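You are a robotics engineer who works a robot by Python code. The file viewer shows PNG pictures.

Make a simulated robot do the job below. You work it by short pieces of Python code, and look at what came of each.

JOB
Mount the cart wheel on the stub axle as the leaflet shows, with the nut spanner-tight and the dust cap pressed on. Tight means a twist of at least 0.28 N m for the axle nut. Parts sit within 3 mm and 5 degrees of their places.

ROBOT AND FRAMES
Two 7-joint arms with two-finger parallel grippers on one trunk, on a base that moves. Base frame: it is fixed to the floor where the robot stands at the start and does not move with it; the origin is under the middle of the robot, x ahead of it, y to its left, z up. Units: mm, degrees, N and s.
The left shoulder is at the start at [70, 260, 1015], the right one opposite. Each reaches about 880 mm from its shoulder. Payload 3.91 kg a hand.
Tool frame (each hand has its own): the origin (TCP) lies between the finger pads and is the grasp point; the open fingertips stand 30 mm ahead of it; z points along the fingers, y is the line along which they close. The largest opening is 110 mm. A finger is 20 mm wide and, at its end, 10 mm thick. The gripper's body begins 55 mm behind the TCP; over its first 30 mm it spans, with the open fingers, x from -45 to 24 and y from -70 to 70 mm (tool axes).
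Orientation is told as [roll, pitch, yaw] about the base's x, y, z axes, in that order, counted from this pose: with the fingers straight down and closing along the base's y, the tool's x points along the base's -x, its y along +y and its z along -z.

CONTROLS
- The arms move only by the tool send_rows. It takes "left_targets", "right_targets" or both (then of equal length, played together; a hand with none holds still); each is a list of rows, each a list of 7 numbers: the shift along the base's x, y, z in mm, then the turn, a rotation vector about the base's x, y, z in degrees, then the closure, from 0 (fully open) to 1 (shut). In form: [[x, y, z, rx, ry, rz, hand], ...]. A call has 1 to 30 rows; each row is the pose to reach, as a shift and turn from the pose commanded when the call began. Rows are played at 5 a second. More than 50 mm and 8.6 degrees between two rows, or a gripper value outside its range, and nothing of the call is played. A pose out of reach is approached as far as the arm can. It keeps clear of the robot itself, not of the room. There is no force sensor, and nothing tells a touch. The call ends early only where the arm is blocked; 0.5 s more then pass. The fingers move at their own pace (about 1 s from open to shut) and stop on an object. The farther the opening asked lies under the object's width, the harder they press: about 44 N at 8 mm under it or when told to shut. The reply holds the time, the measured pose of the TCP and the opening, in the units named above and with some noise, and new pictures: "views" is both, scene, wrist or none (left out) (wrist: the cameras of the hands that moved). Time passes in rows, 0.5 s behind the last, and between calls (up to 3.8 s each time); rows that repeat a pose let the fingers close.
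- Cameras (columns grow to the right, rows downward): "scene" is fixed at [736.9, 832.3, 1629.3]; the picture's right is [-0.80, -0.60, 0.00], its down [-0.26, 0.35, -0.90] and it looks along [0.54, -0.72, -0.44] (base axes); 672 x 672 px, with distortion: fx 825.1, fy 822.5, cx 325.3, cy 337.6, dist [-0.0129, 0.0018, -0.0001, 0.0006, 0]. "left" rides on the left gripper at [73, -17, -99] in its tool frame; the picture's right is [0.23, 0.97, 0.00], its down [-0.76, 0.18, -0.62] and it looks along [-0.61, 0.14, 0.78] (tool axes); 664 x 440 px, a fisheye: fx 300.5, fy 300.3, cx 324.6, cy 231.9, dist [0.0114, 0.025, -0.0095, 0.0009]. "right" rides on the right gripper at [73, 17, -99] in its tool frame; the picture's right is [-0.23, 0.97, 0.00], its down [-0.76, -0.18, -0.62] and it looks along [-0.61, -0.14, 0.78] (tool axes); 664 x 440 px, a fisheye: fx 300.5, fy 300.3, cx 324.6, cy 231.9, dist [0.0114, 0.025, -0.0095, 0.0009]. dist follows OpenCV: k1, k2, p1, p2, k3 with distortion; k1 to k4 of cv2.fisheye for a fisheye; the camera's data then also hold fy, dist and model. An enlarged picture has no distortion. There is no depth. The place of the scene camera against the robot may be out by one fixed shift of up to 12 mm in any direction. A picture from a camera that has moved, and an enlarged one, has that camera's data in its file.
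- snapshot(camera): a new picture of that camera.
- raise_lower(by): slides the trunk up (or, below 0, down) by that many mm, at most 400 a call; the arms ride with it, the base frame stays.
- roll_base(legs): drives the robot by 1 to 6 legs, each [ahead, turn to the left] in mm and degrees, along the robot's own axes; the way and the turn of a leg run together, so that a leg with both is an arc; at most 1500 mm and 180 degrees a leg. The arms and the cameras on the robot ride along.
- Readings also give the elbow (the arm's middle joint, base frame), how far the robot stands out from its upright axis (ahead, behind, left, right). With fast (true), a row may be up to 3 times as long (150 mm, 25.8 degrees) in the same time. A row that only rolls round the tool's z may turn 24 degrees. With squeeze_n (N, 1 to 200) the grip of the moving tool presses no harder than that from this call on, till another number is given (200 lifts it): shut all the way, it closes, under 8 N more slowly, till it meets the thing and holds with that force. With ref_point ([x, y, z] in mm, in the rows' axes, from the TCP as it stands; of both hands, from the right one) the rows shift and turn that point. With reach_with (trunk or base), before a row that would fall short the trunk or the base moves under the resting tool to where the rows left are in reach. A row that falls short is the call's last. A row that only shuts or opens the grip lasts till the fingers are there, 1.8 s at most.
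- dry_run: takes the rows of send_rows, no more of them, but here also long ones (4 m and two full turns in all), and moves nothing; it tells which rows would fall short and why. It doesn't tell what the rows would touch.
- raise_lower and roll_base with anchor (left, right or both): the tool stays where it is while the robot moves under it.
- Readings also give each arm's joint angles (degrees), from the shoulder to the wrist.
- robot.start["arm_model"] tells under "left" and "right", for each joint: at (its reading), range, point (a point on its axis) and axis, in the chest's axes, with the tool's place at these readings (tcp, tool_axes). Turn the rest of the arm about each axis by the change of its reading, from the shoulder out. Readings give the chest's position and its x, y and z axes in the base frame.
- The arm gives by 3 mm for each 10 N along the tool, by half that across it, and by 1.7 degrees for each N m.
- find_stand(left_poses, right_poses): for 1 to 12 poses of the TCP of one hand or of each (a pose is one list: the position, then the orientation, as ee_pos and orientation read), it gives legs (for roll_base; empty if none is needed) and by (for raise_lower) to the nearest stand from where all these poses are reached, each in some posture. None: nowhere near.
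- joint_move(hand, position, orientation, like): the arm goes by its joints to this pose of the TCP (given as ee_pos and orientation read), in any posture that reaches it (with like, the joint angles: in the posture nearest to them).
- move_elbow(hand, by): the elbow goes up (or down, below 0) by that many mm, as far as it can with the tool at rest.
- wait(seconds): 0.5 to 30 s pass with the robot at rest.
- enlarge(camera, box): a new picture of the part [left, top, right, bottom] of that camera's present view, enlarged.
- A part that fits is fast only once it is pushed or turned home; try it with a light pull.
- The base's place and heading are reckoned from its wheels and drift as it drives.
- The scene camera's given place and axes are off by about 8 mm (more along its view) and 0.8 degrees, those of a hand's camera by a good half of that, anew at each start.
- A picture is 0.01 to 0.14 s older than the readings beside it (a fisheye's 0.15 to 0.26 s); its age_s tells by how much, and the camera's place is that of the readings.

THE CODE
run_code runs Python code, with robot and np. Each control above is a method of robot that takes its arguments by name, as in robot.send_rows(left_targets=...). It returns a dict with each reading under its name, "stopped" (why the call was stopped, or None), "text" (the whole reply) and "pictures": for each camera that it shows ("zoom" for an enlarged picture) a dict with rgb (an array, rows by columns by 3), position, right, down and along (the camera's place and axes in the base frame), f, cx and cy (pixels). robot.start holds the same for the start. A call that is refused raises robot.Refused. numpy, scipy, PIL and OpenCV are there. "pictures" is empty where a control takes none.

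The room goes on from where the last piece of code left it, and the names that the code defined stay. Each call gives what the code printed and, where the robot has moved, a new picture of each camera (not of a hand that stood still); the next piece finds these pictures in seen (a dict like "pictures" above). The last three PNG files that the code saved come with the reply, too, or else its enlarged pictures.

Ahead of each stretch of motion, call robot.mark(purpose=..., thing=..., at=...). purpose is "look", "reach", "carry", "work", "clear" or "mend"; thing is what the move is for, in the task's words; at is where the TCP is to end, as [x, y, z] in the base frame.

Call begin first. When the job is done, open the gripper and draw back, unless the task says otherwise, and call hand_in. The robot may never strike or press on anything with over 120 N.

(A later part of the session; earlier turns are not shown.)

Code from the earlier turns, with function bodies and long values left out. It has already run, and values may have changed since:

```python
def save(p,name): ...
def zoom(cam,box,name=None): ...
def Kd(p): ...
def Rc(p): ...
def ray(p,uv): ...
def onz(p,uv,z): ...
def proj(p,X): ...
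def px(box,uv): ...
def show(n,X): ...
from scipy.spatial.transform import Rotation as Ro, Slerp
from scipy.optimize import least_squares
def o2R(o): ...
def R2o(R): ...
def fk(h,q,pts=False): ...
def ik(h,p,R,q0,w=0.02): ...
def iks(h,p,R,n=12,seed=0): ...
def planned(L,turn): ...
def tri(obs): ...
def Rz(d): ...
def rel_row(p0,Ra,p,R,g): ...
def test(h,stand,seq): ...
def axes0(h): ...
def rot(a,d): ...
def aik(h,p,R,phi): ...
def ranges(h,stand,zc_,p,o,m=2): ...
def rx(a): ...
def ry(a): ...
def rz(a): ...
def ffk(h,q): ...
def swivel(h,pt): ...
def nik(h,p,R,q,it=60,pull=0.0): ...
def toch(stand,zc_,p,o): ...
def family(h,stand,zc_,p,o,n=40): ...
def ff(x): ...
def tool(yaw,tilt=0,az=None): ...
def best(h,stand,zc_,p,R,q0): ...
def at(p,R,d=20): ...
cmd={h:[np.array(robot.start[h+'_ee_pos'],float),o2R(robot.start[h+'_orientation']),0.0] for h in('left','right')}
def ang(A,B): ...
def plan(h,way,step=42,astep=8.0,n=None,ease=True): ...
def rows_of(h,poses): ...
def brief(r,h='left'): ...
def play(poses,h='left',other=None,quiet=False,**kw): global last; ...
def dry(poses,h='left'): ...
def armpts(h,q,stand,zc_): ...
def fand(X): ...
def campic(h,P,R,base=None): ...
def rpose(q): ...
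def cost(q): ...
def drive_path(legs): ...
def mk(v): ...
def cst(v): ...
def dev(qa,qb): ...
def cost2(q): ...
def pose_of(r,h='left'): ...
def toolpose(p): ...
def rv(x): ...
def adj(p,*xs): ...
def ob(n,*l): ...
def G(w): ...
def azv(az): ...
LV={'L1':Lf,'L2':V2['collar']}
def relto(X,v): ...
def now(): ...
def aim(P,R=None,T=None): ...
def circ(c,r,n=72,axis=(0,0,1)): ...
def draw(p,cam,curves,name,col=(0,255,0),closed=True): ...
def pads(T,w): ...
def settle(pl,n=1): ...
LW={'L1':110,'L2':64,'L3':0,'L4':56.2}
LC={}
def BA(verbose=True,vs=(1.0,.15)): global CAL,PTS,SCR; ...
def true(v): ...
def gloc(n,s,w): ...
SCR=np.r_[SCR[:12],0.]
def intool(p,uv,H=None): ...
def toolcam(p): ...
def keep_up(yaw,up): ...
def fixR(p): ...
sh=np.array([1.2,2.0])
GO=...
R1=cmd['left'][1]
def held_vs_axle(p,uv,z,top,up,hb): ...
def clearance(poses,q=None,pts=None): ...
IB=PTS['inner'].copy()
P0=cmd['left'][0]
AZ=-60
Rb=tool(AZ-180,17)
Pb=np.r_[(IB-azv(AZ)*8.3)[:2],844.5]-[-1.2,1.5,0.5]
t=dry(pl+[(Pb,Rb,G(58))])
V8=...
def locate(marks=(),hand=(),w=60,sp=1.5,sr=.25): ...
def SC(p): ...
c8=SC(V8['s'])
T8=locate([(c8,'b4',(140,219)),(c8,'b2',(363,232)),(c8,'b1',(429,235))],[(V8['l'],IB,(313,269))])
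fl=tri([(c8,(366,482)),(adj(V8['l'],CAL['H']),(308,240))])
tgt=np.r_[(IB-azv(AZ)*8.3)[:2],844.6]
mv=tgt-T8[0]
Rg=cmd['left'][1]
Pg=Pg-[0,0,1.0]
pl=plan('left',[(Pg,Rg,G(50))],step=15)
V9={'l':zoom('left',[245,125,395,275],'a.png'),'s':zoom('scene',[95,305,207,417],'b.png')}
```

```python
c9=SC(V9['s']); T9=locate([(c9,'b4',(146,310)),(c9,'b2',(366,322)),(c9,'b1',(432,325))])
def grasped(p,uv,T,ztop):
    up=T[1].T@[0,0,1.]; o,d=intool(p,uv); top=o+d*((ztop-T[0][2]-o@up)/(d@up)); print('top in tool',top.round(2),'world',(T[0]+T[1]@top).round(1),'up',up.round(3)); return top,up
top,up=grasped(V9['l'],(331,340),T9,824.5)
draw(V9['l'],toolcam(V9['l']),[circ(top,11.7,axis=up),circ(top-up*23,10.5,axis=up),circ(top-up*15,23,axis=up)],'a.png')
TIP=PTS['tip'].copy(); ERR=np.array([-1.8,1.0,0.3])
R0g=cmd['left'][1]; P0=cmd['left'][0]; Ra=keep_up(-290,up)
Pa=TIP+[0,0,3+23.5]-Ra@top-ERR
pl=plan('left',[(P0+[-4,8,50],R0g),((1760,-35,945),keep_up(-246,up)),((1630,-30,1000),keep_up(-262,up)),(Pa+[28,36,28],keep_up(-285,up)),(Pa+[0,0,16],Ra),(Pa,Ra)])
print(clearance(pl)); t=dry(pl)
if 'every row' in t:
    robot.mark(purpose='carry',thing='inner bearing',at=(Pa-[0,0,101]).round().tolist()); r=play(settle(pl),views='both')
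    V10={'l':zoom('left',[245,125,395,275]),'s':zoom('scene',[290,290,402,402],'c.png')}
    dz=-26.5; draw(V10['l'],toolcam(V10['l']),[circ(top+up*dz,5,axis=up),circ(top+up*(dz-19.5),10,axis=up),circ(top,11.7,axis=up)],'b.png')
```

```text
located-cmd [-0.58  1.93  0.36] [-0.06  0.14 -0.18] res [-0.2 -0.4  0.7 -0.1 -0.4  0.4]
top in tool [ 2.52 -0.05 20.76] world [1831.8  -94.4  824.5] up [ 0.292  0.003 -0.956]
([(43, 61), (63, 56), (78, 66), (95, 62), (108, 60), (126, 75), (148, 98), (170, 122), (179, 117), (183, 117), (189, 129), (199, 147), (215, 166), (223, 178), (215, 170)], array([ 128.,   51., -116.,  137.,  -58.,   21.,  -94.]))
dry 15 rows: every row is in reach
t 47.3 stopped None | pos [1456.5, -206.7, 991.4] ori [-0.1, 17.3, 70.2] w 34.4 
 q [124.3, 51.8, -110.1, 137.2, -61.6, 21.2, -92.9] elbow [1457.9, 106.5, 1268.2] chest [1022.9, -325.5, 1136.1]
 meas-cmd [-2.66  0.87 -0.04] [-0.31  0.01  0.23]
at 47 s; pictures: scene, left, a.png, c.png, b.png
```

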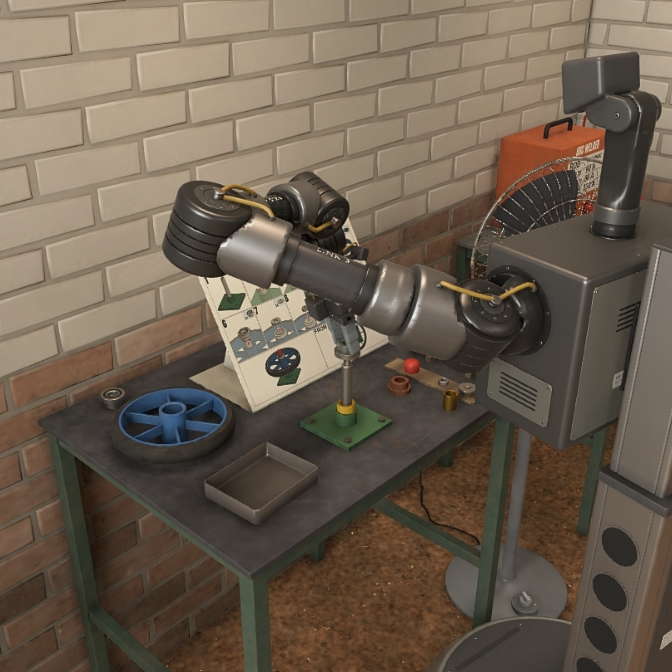

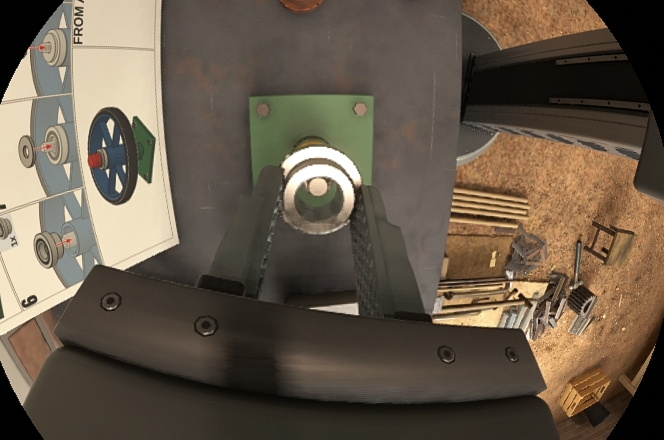

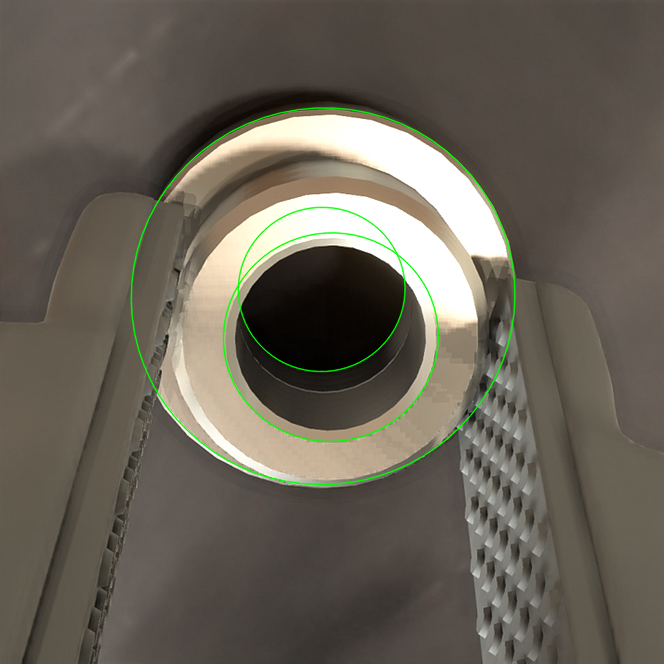

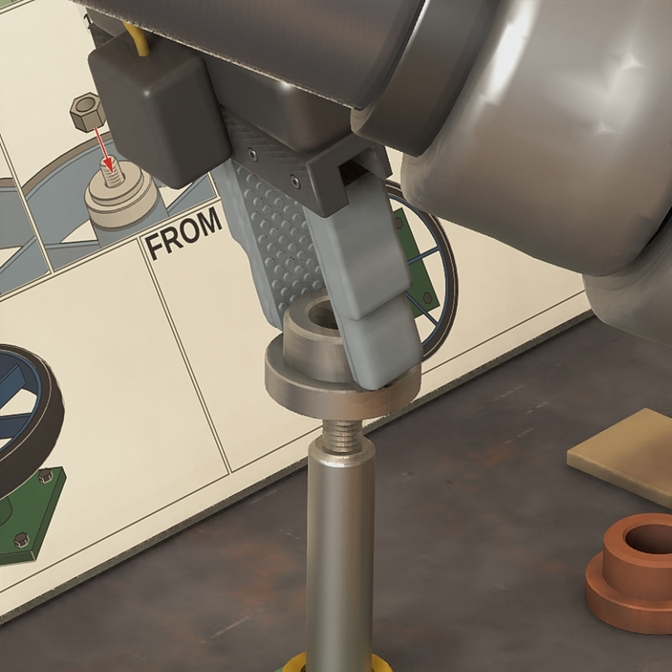

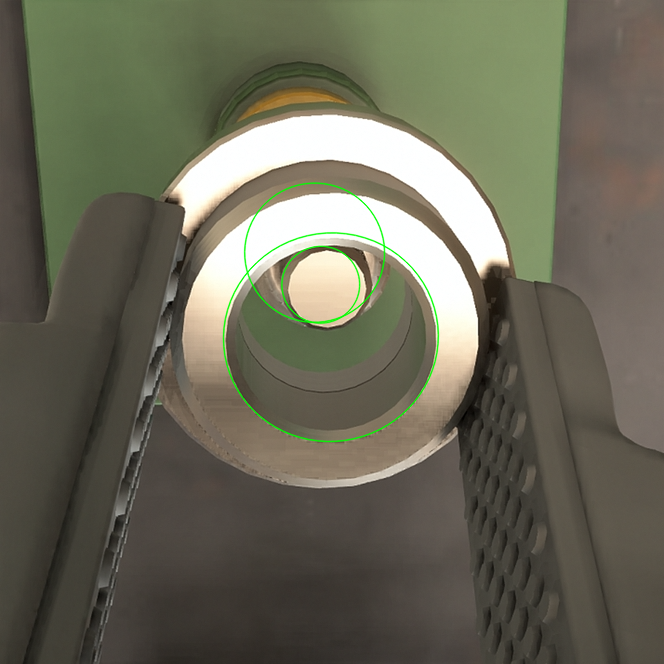

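```python
e=held_vs_axle(V10['l'],(326,285.5),dz,top,up,0); print(e)
P1=cmd['left'][0]+[e[0],e[1],0]; R1=cmd['left'][1]
def down(P,R,zs,g=1.0): return [(P-[0,0,z],R,g) for z in zs]
r=play(down(P1,R1,[5,13,19,23,27,33,45,62,79,92,98,100]),views='wrist')
zoom('left',[245,125,395,275],'a.png'); zoom('right',[350,95,450,195],'b.png'); zoom('scene',[295,335,395,435],'c.png');
```

```text
[-0.70496127  0.21027281 -0.00198833]
t 50.0 stopped None | pos [1456.6, -207.4, 893.1] ori [-0.1, 17.3, 70.2] w 34.5 
 q [109.4, 51.1, -115.5, 136.3, -57.3, 4.0, -99.3] elbow [1484.7, 95.0, 1210.9] chest [1021.0, -324.8, 1136.7]
 meas-cmd [-1.86 -0.04  1.66] [-0.31  0.01  0.23]
at 50 s; pictures: scene, left, a.png, b.png, c.png
```

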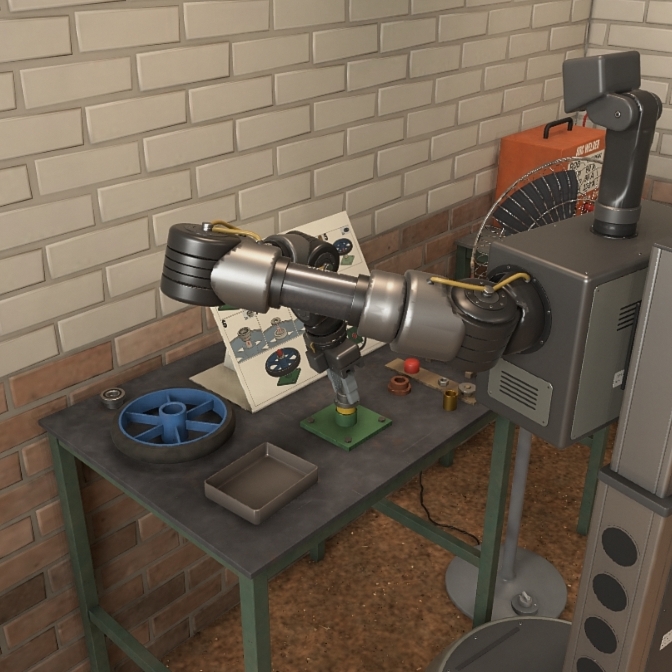

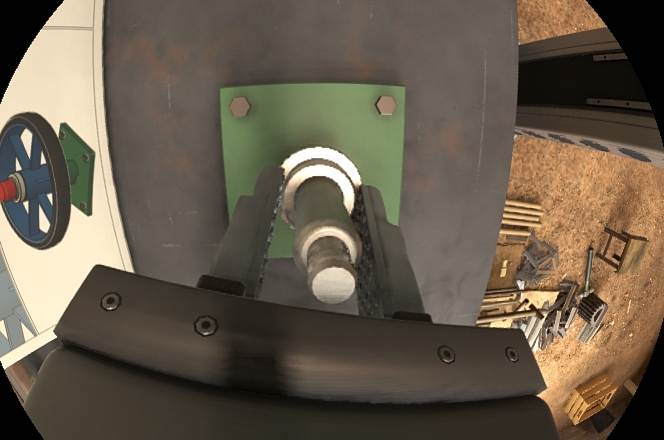

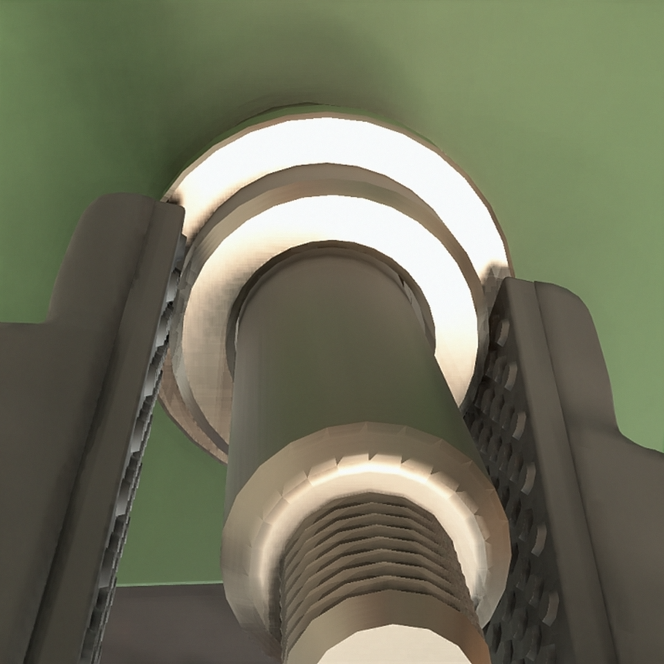

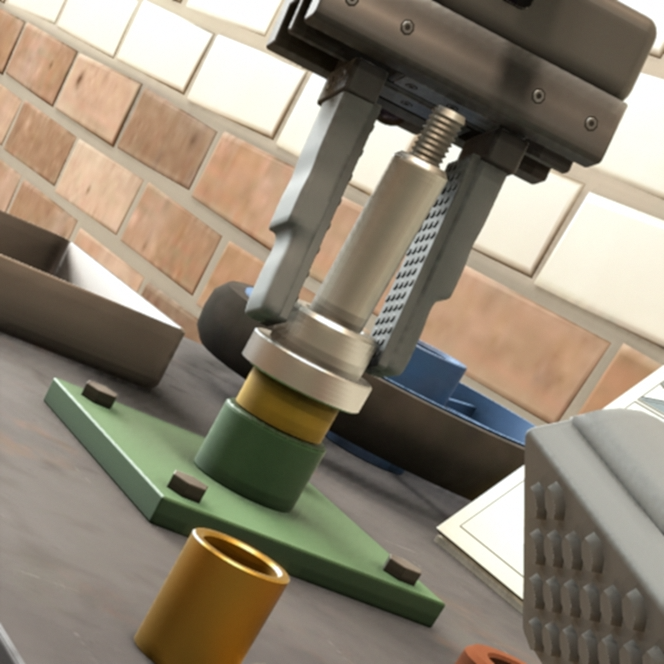

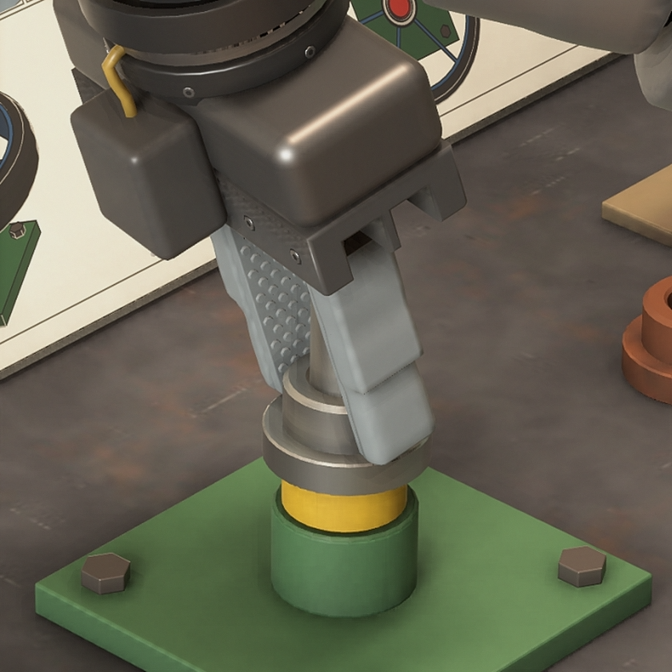

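```python
SL=PTS['sleeve'].copy(); P0=cmd['left'][0]; R1=cmd['left'][1]
Rs=tool(-290,17); AZ=-110; Pb=np.r_[(SL-azv(AZ)*6.5)[:2],838.]-ERR
cmd['left'][2]=G(58); pl=plan('left',[(P0+[0,0,50],R1),(P0+[-6,-14,92],R1),((1385,-305,965),Rs),(Pb+[0,0,58],Rs),(Pb+[0,0,36],Rs,G(52))]); cmd['left'][2]=1.0
print(clearance(pl+[(Pb,Rs,0)])[1]); t=dry(pl+[(Pb,Rs,G(52))])
if 'every row' in t:
    robot.mark(purpose='clear',thing='inner bearing',at=(P0+[0,0,92]).round().tolist())
    r=play([(P0,R1,G(58))],quiet=True)
    robot.mark(purpose='reach',thing='brass spacer sleeve',at=Pb.round().tolist())
    r=play(settle(pl),views='both')
    V11={'l':zoom('left',[245,125,395,275]),'s':zoom('scene',[395,320,507,432],'b.png'),'r':fixR(zoom('right',[345,95,465,215],'c.png'))}
    draw(V11['l'],adj(V11['l'],CAL['H']),[circ(SL,13),circ(SL,10.5),SL],'a.png')
```

```text
[ 103.    8. -118.  137.  -47.  -17.  -64.]
dry 11 rows: every row is in reach
t 53.7 stopped None | pos [1336.1, -378.2, 873.7] ori [-0.1, 17.0, 69.8] w 51.5 
 q [113.5, 6.2, -121.6, 139.0, -39.0, -13.1, -60.5] elbow [1506.9, -187.1, 1268.3] chest [1021.3, -325.2, 1133.3]
 meas-cmd [-1.03  1.13 -0.  ] [-0.03 -0.09 -0.17]
at 54 s; pictures: scene, left, b.png, c.png, a.png
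```

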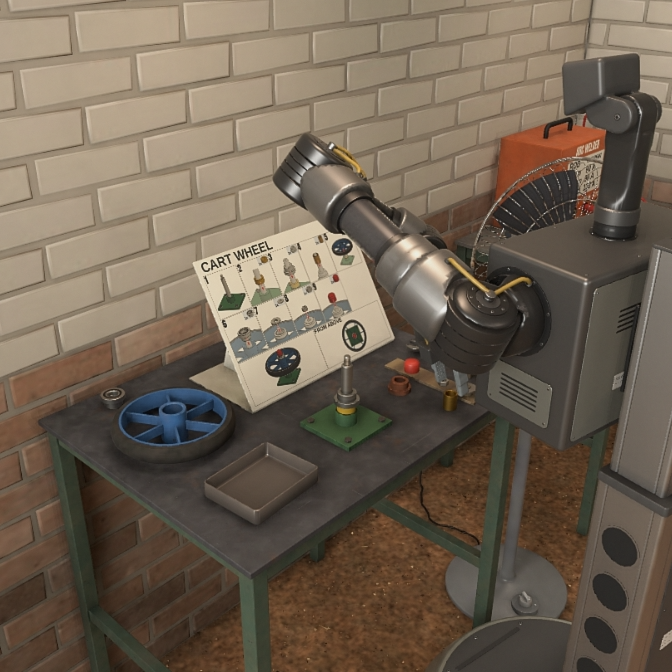

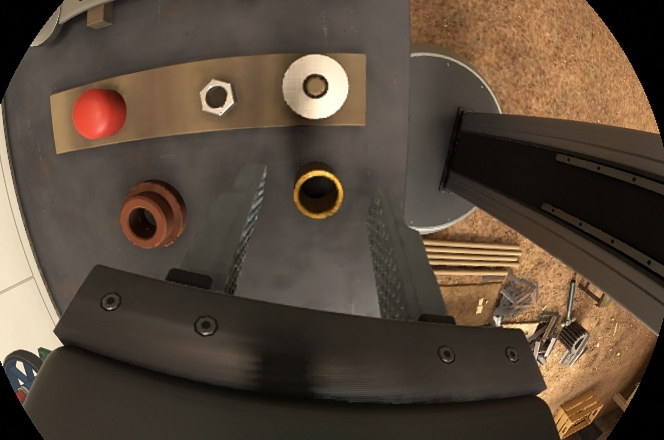

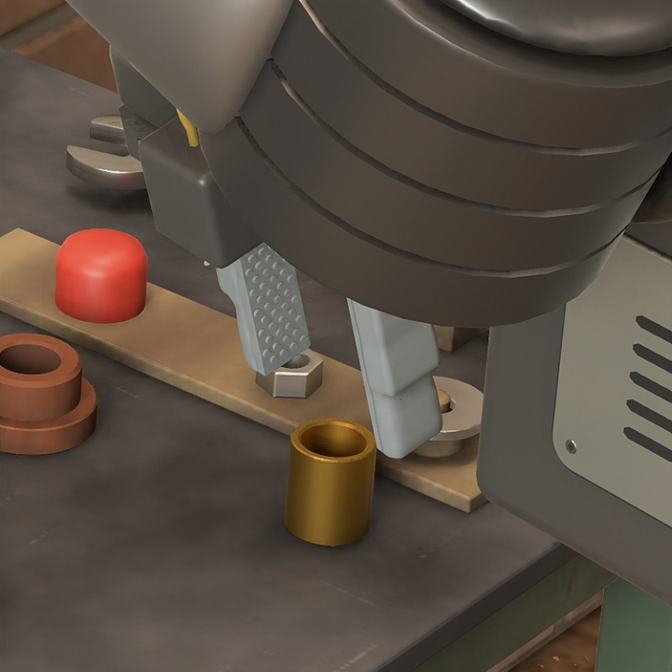

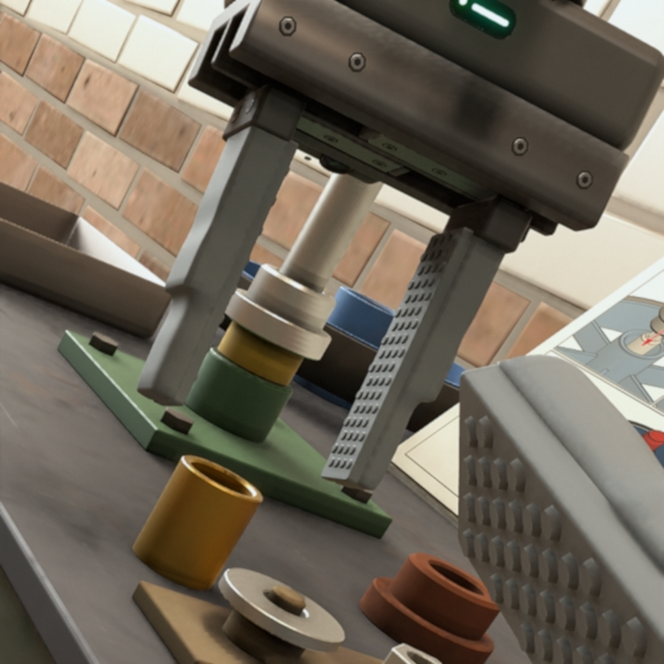

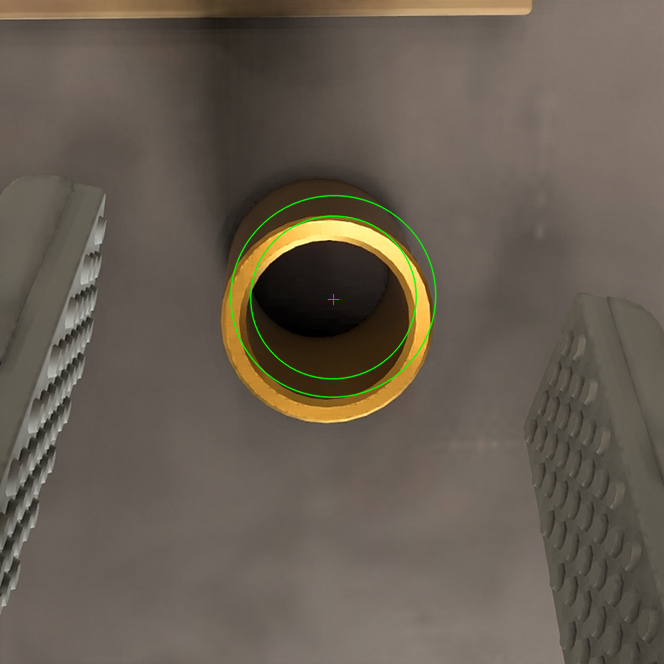

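```python
V11['wn']=zoom('left',[190,20,375,160],'a.png'); V11['cap']=zoom('left',[45,75,200,255],'b.png'); V11['sp']=zoom('left',[20,0,330,60],'c.png')
```

```text
at 54 s; pictures: a.png, b.png, c.png
```

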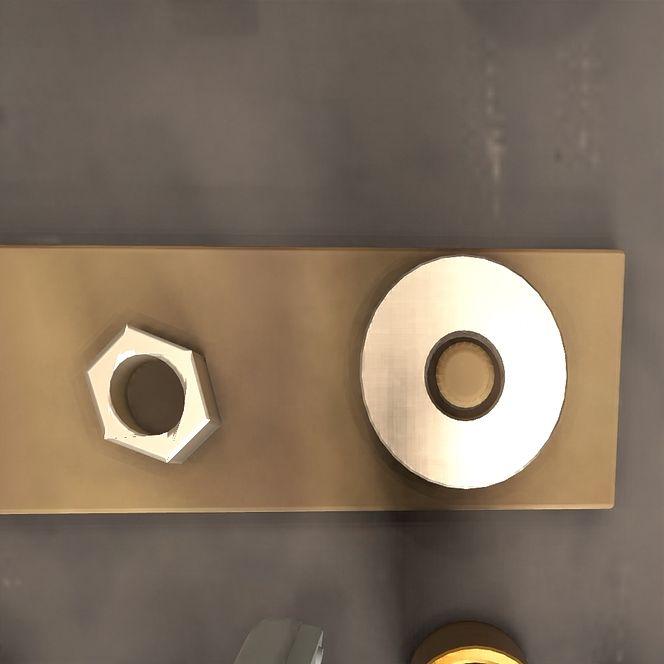

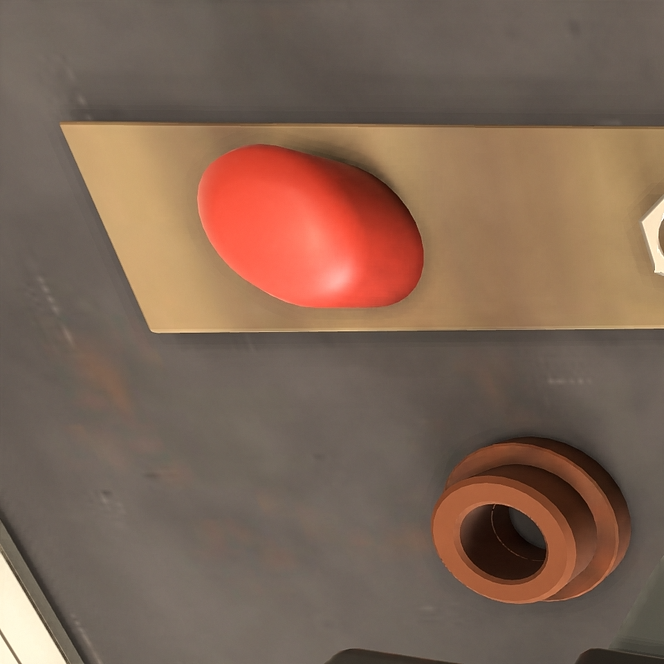

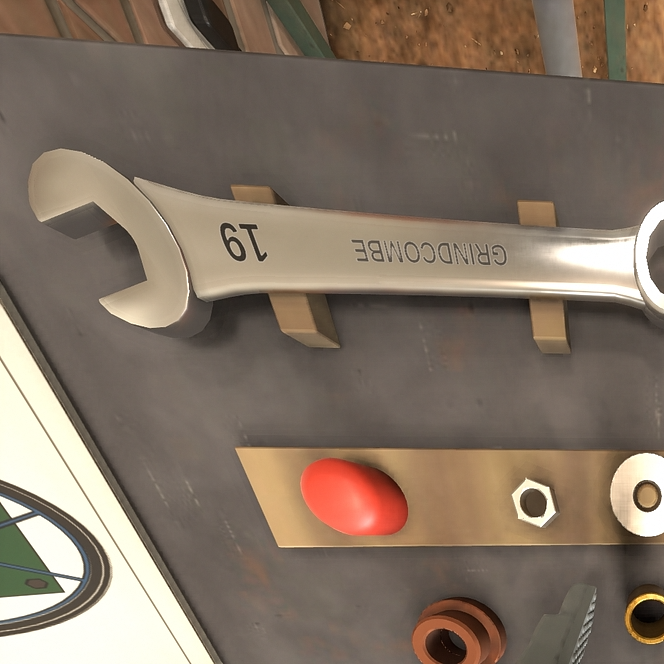

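```python
LV['L11']=V11['l']; LW['L11']=51.5; LC['L11']=(cmd['left'][0].copy(),cmd['left'][1].copy())
ob('sleeve',(V11['l'],'L11',(327,321))); ob('nut',(V11['wn'],'L11',(147,394))); ob('peg',(V11['wn'],'L11',(465,374)))
ob('bdNR',(V11['wn'],'L11',(625,251))); ob('bdNL',(V11['wn'],'L11',(615,508))); ob('bdFR',(V11['cap'],'L11',(60,123))); ob('bdFL',(V11['cap'],'L11',(151,332))); ob('bush',(V11['cap'],'L11',(503,542)))
GO+=[(n,V11['r'],'R','L11',sh+uv) for n,uv in(('s1',(287,25)),('s2',(357,61)),('s3',(520,145)),('s4',(585,179)))]
BA()
T11=true('L11'); print('true-cmd',T11[0]-cmd['left'][0],np.degrees(Ro.from_matrix(T11[1]@cmd['left'][1].T).as_rotvec()))
SL=PTS['sleeve'].copy(); tgt=np.r_[(SL-azv(AZ)*6.0)[:2],SL[2]+8]; mv=tgt-T11[0]; print(mv)
if np.abs(mv[:2]).max()<6:
    Pg=cmd['left'][0]+mv; Rg=cmd['left'][1]
    pl=plan('left',[(Pg+[0,0,18],Rg),(Pg,Rg,G(42))],step=16)
    r=play(pl+[pl[-1],(Pg,Rg,1.0)],views='both',squeeze_n=12)
    V12={'l':zoom('left',[245,135,395,285],'a.png'),'r':fixR(zoom('right',[345,95,465,215],'b.png'))}
```

```text
rms 0.75
S [ 8.320e+00  5.900e-01 -1.117e+01 -9.800e-01 -1.000e-02  2.000e-02]
R [-4.2  -2.82 -1.07  0.13  0.13  0.33]
H [ 2.79 -2.55  3.38  0.25  0.07 -0.23]
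L1 [ 1.36 -0.21 -1.14 -0.16 -0.08 -0.05]
L11 [-0.   -1.04 -0.35 -0.02  0.1  -0.03]
L2 [-2.47  0.49 -0.87 -0.04  0.93 -0.59]
L3 [ 0.53  0.01 -0.91 -0.11 -0.08  0.15]
L4 [ 0.02 -1.62  1.19 -0.17 -0.16 -0.07]
L6 [0.72 1.32 1.08 0.14 0.19 0.1 ]
grip [  23.5  -64.9   46.1   25.3   10.     2.4   30.     5.6   16.4  -49.4
   32.1 -106.7   -7.2]
  res lfoot S [-0.4  3.8]
  gres (10, -55, 30) L1 L1 [-2.8  0.1]
  gres (-10, -55, 30) L1 L1 [-2.7 -1.1]
  gres (10, 55, 30) L1 L1 [1.8 0.4]
  gres b1 S L2 [-1.2 -3.1]
  gres f-30 S L1 [-2.   0.5]
  gres (10, 1, 30) L3 L3 [-2.4 -1. ]
{'bdFL': [1518.6, -440.8, 804.8], 'bdFR': [1513.2, -483.8, 805.1], 'bdNL': [1300.1, -415.2, 805.5], 'bdNR': [1294.9, -458.1, 804.9], 'boltFL': [1506.2, -173.0, 814.8], 'boltNL': [1414.9, -162.6, 815.0], 'boltNR': [1404.5, -254.1, 814.8], 'bush': [1444.7, -380.8, 823.2], 'collar': [1853.4, 76.8, 815.5], 'collar2': [1784.1, 86.3, 816.3], 'hub': [1679.8, 1.4, 860.1], 'inner': [1830.2, -94.1, 824.7], 'lfoot': [1808.1, -161.9, 802.3], 'nut': [1382.6, -444.3, 815.0], 'outer': [1855.3, -7.1, 825.1], 'peg': [1327.2, -440.1, 822.1], 'plFL': [1521.5, -161.2, 809.6], 'plFR': [1508.4, -278.2, 809.3], 'plNL': [1402.9, -147.4, 809.7], 'plNR': [1389.2, -265.1, 809.3], 'ring': [1306.0, -518.7, 820.6], 'sleeve': [1333.8, -382.8, 830.5], 'spoke1': [1666.5, -86.2, 841.8], 'tabBL': [1926.3, 113.5, 800.4], 'tip': [1454.9, -213.8, 945.8]}
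true-cmd [-0.27025609  0.56274558 -0.58489604] [-0.0031009   0.01062971 -0.02848566]
[ -1.01891588   1.65188397 -34.5778079 ]
t 56.4 stopped None | pos [1334.5, -377.4, 838.8] ori [0.1, 16.8, 69.9] w 26.7 
 q [107.6, 5.4, -123.9, 137.0, -39.6, -17.6, -63.6] elbow [1517.8, -193.3, 1228.2] chest [1021.2, -325.5, 1133.3]
 meas-cmd [-1.61  0.28 -0.32] [ 0.22  0.02 -0.13]
at 56 s; pictures: scene, left, a.png, b.png
```

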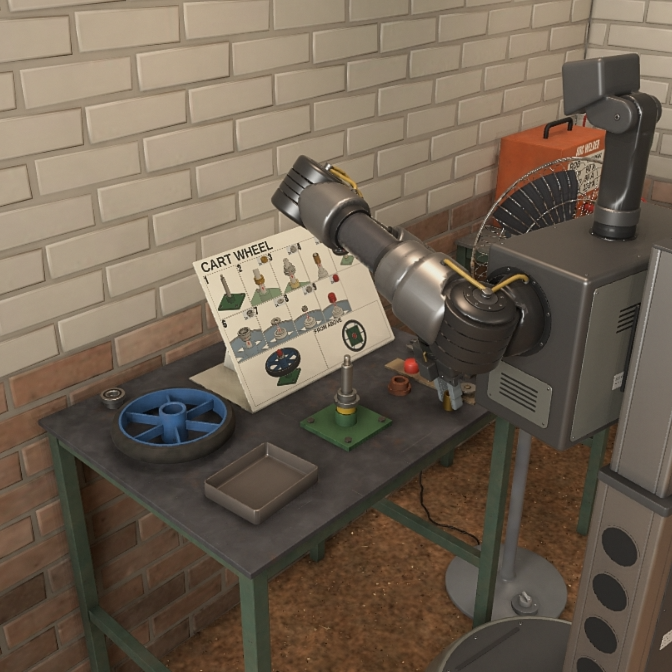

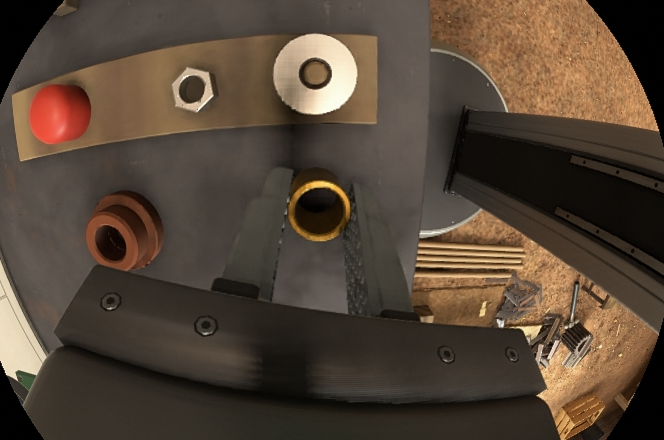

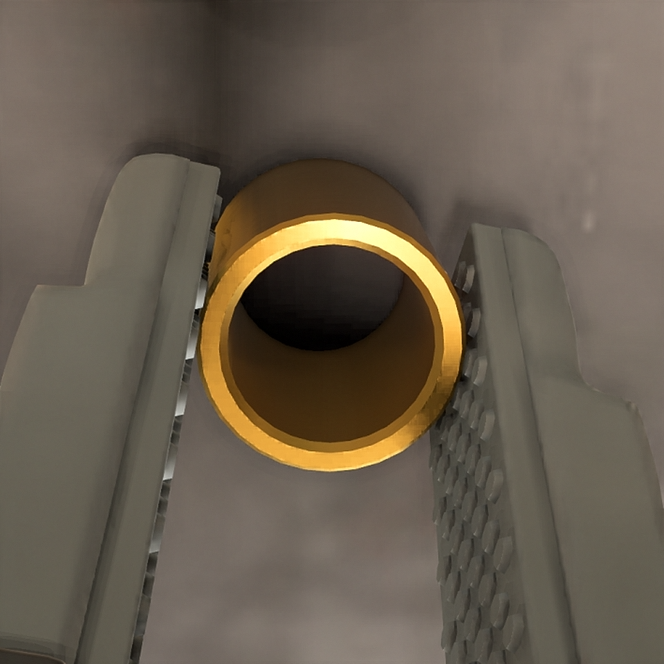

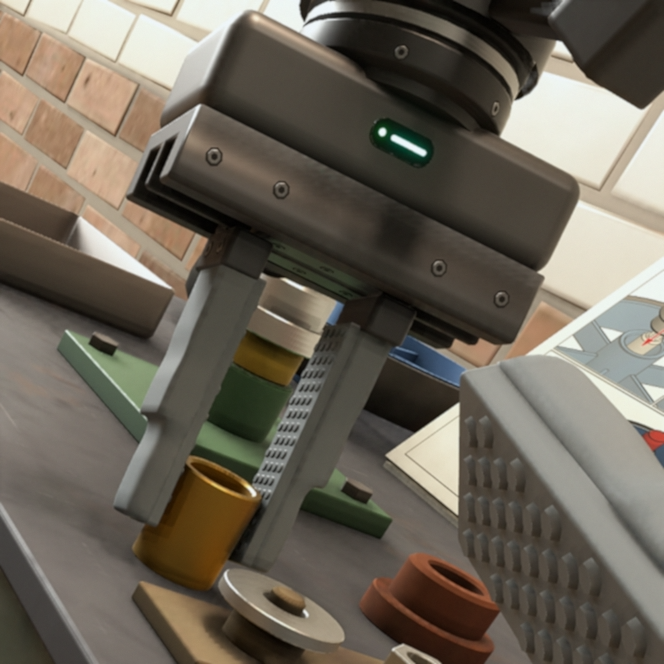

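```python
AXC=P1+R1@top; AXC[2]=TIP[2]-ERR[2]; print('axle tip in command frame',AXC, ang(R1,cmd['left'][1]))
def RC(p): return adj(fixR(p),CAL['R'])
c12=RC(V12['r']); T12=locate([(c12,n,sh+uv) for n,uv in(('s1',(214,156)),('s2',(281,190)),('s3',(438,268)),('s4',(502,299)))])
top,up=grasped(V12['l'],(332,345),T12,830.5)
draw(V12['l'],toolcam(V12['l']),[circ(top-up*.7,13.3,axis=up),circ(top-up*.7,10.5,axis=up),circ(top-up*29,10.5,axis=up),circ(top-up*29,13.3,axis=up)],'a.png')
P0=cmd['left'][0]; R1=cmd['left'][1]; Pa=AXC+[0,0,29.5-12]-R1@top
pl=plan('left',[(P0+[2,4,55],R1),((1385,-305,975),R1),(Pa+[-12,-16,40],R1),(Pa+[0,0,26],R1),(Pa,R1)],step=38)
pl=pl[:-1]+down(Pa,R1,[-5,0]) if pl[-2][0][2]-Pa[2]>9 else pl
print([p[0].round() for p in pl]); t=dry(pl)
if 'every row' in t:
    robot.mark(purpose='carry',thing='brass spacer sleeve',at=(Pa-[0,0,62]).round().tolist()); r=play(settle(pl),views='both')
    V13={'l':zoom('left',[245,135,395,285]),'s':zoom('scene',[290,290,402,402],'c.png')}
    dz=-17.5; draw(V13['l'],toolcam(V13['l']),[circ(top+up*dz,5,axis=up),circ(top+up*(dz-19.5),10,axis=up),circ(top-up*.7,10.5,axis=up)],'b.png')
```

```text
axle tip in command frame [1455.60229398 -215.34191939  945.82909822] 2.391865556652325e-14
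located-cmd [-0.1   0.55 -0.98] [ 0.03  0.1  -0.19] res [-0.3  0.2 -0.1 -0.4  0.7 -0.1 -0.4  0. ]
top in tool [3.91 0.02 9.19] world [1333.8 -383.2  830.5] up [ 0.292  0.002 -0.956]
[array([1336., -377.,  861.]), array([1339., -373.,  898.]), array([1349., -357.,  929.]), array([1365., -333.,  953.]), array([1383., -308.,  973.]), array([1403., -281.,  990.]), array([1424., -254., 1004.]), array([1446., -225., 1011.]), array([1458., -209.,  986.]), array([1458., -209.,  976.]), array([1458., -209.,  971.])]
dry 11 rows: every row is in reach
t 59.3 stopped None | pos [1455.8, -207.4, 971.2] ori [0.1, 16.8, 69.9] w 26.7 
 q [131.0, 47.9, -126.0, 137.4, -50.8, 17.3, -94.4] elbow [1450.3, 89.7, 1298.4] chest [1022.0, -324.5, 1134.2]
 meas-cmd [-2.02  1.91  0.23] [ 0.22  0.02 -0.13]
at 59 s; pictures: scene, left, a.png, c.png, b.png
```

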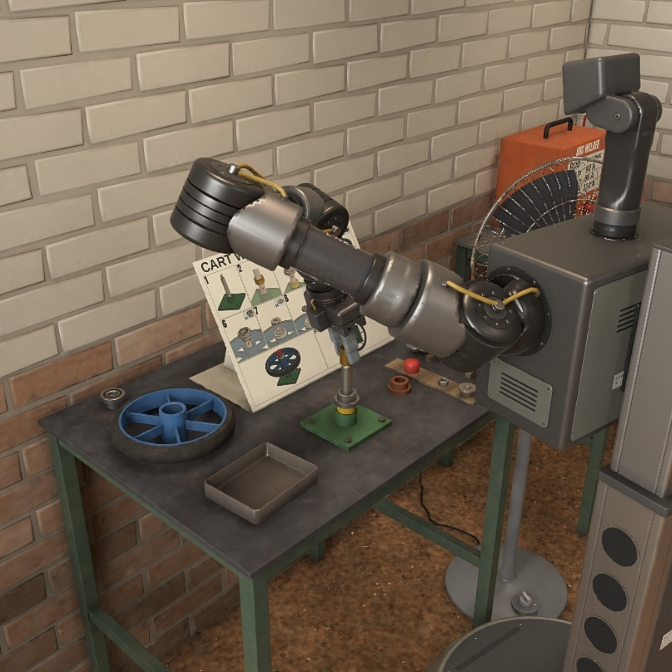

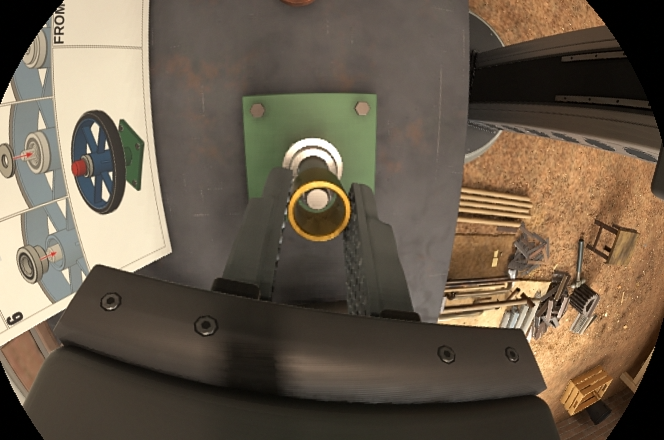

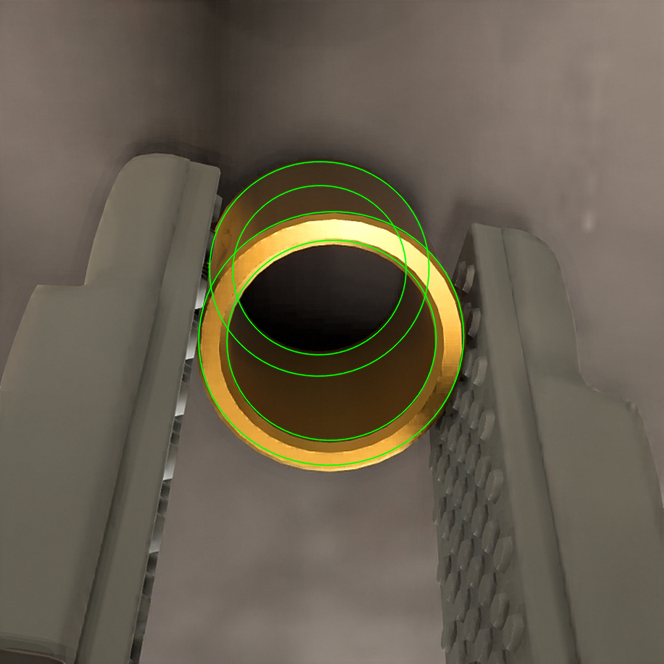

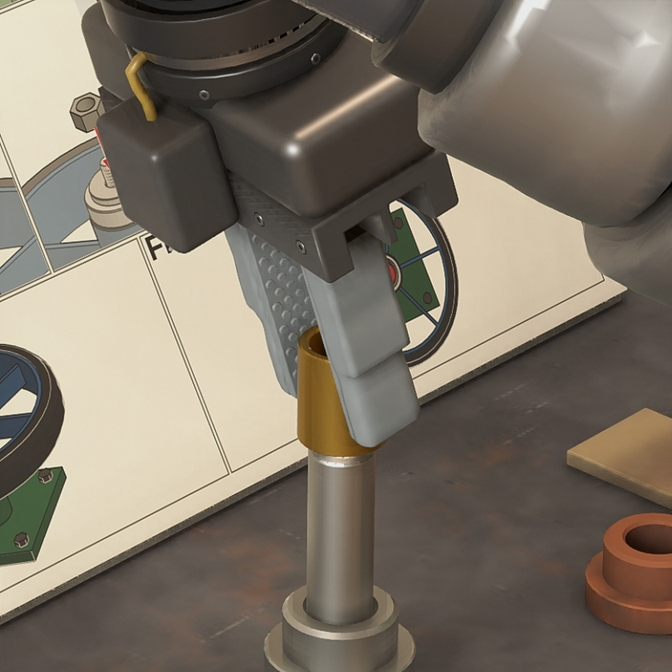

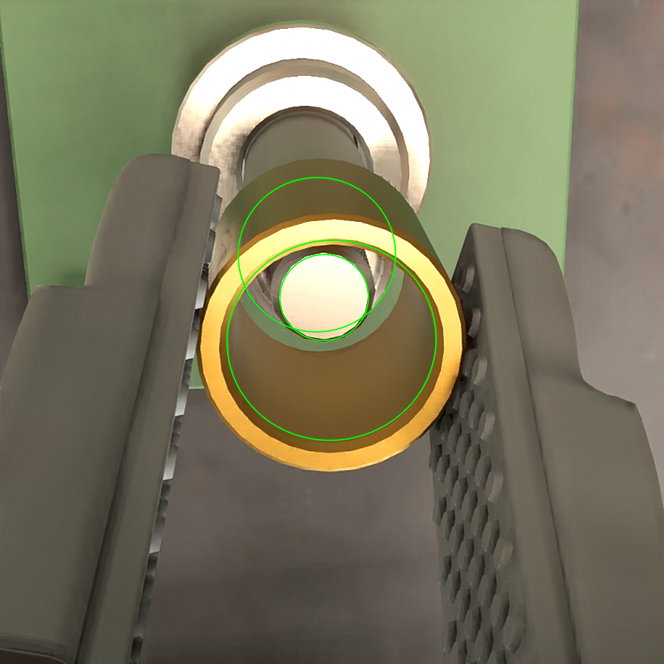

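```python
P1=cmd['left'][0].copy()
r=play(down(P1,R1,[4,8,12,20,34,48,57,60.5]),views='wrist')
zoom('left',[245,135,395,285],'a.png'); zoom('right',[350,95,450,195],'b.png'); zoom('scene',[295,335,395,435],'c.png');
```

```text
t 61.3 stopped None | pos [1455.5, -208.2, 912.3] ori [0.1, 16.8, 69.9] w 26.6 
 q [119.3, 48.3, -124.1, 136.9, -51.8, 7.5, -97.6] elbow [1479.9, 88.7, 1247.8] chest [1021.8, -324.2, 1132.7]
 meas-cmd [-2.32  1.11  1.83] [ 0.22  0.02 -0.13]
at 61 s; pictures: scene, left, a.png, b.png, c.png
```

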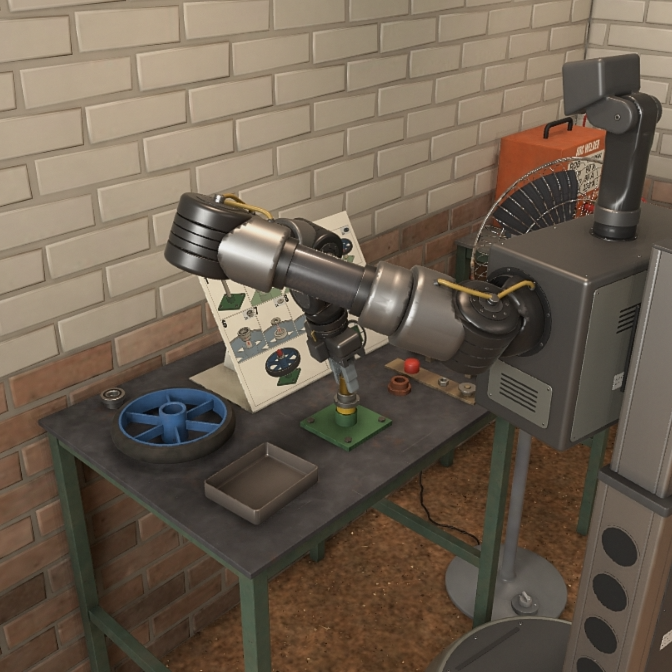

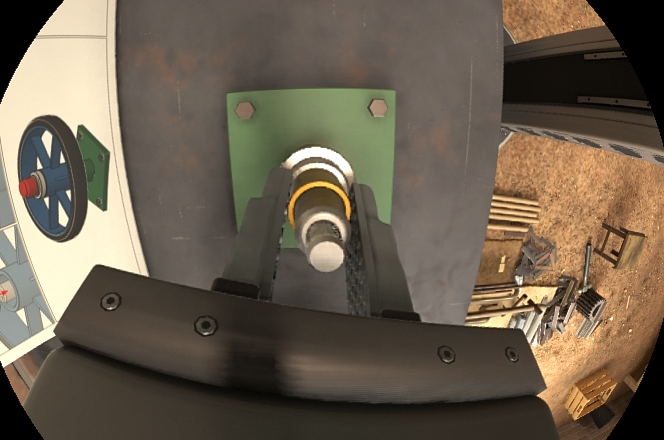

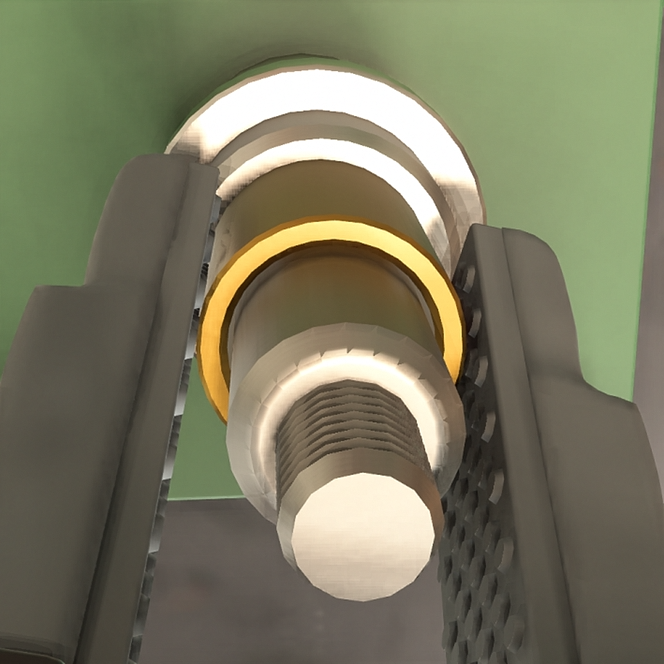

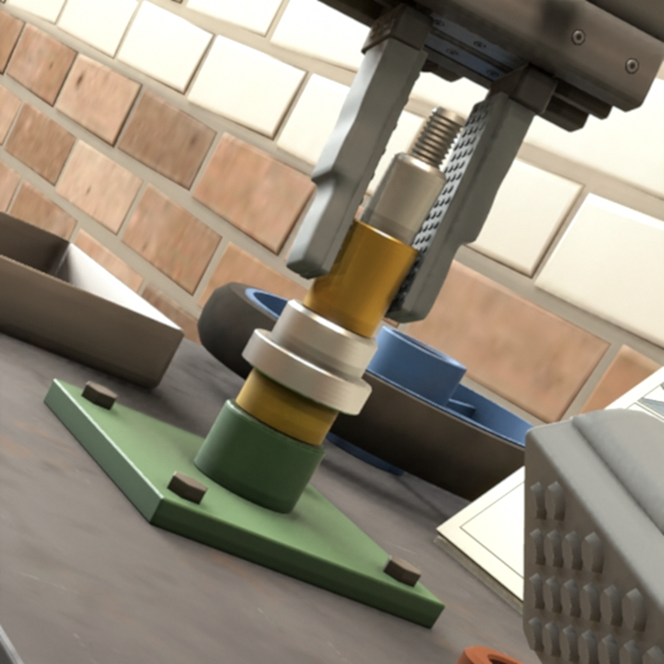

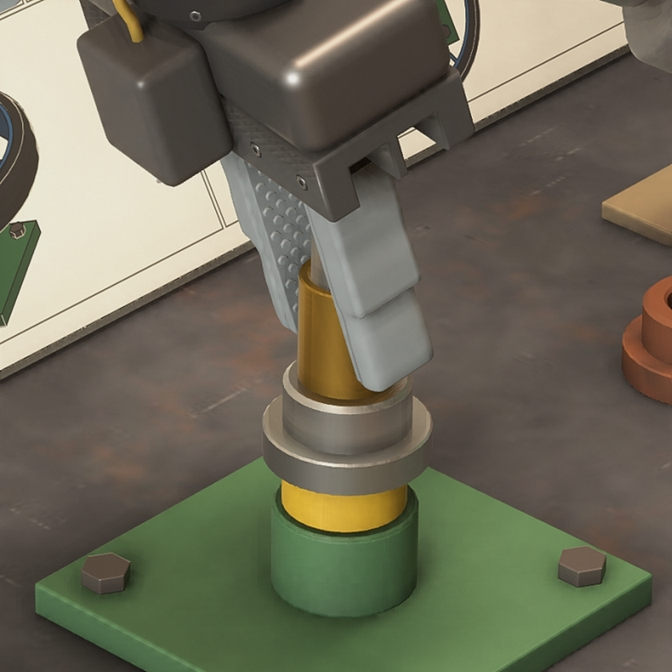

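```python
HB=PTS['hub'].copy(); P0=cmd['left'][0]; R1=cmd['left'][1]; AZ=-110
Pb=np.r_[(HB-azv(AZ)*7.3)[:2],875.]-ERR
cmd['left'][2]=G(56); pl=plan('left',[(P0+[0,0,40],R1),(P0+[8,14,76],R1),((1570,-80,975),R1,G(72)),(Pb+[-6,-5,52],R1),(Pb+[0,0,32],R1,G(72))]); cmd['left'][2]=1.0
print(clearance(pl+[(Pb,R1,0)])); t=dry(pl+[(Pb,R1,G(72)),(Pb+[-20,10,80],R1,G(72)),(Pb+[-100,-30,160],R1,G(72)),(AXC+[0,0,95],R1,G(72))])
if 'every row' in t:
    robot.mark(purpose='clear',thing='brass spacer sleeve',at=(P0+[0,0,76]).round().tolist())
    r=play([(P0,R1,G(56))],quiet=True)
    robot.mark(purpose='reach',thing='cart wheel',at=Pb.round().tolist())
    r=play(settle(pl),views='both')
    V14={'l':zoom('left',[235,110,405,280]),'s':zoom('scene',[118,330,230,442],'b.png')}
    draw(V14['l'],adj(V14['l'],CAL['H']),[circ(HB,22),circ(HB,19),HB],'a.png'); zoom('right',[350,95,450,195],'c.png')
```

```text
([(188, 143), (205, 160), (197, 152), (177, 132), (161, 110), (148, 90), (139, 83), (134, 90), (135, 102), (140, 93), (140, 90), (136, 84)], array([ 111.,   54., -135.,   73.,  -62.,   36., -163.]))
dry 15 rows: every row is in reach
t 65.5 stopped None | pos [1683.1, 8.0, 907.3] ori [-0.1, 17.2, 69.8] w 72.1 
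 q [116.0, 53.9, -135.5, 73.2, -66.0, 37.8, -163.8] elbow [1467.2, 119.2, 1220.7] chest [1021.6, -325.3, 1133.0]
 meas-cmd [-0.96  0.76  0.6 ] [-0.22 -0.02 -0.17]
at 66 s; pictures: scene, left, b.png, a.png, c.png
```

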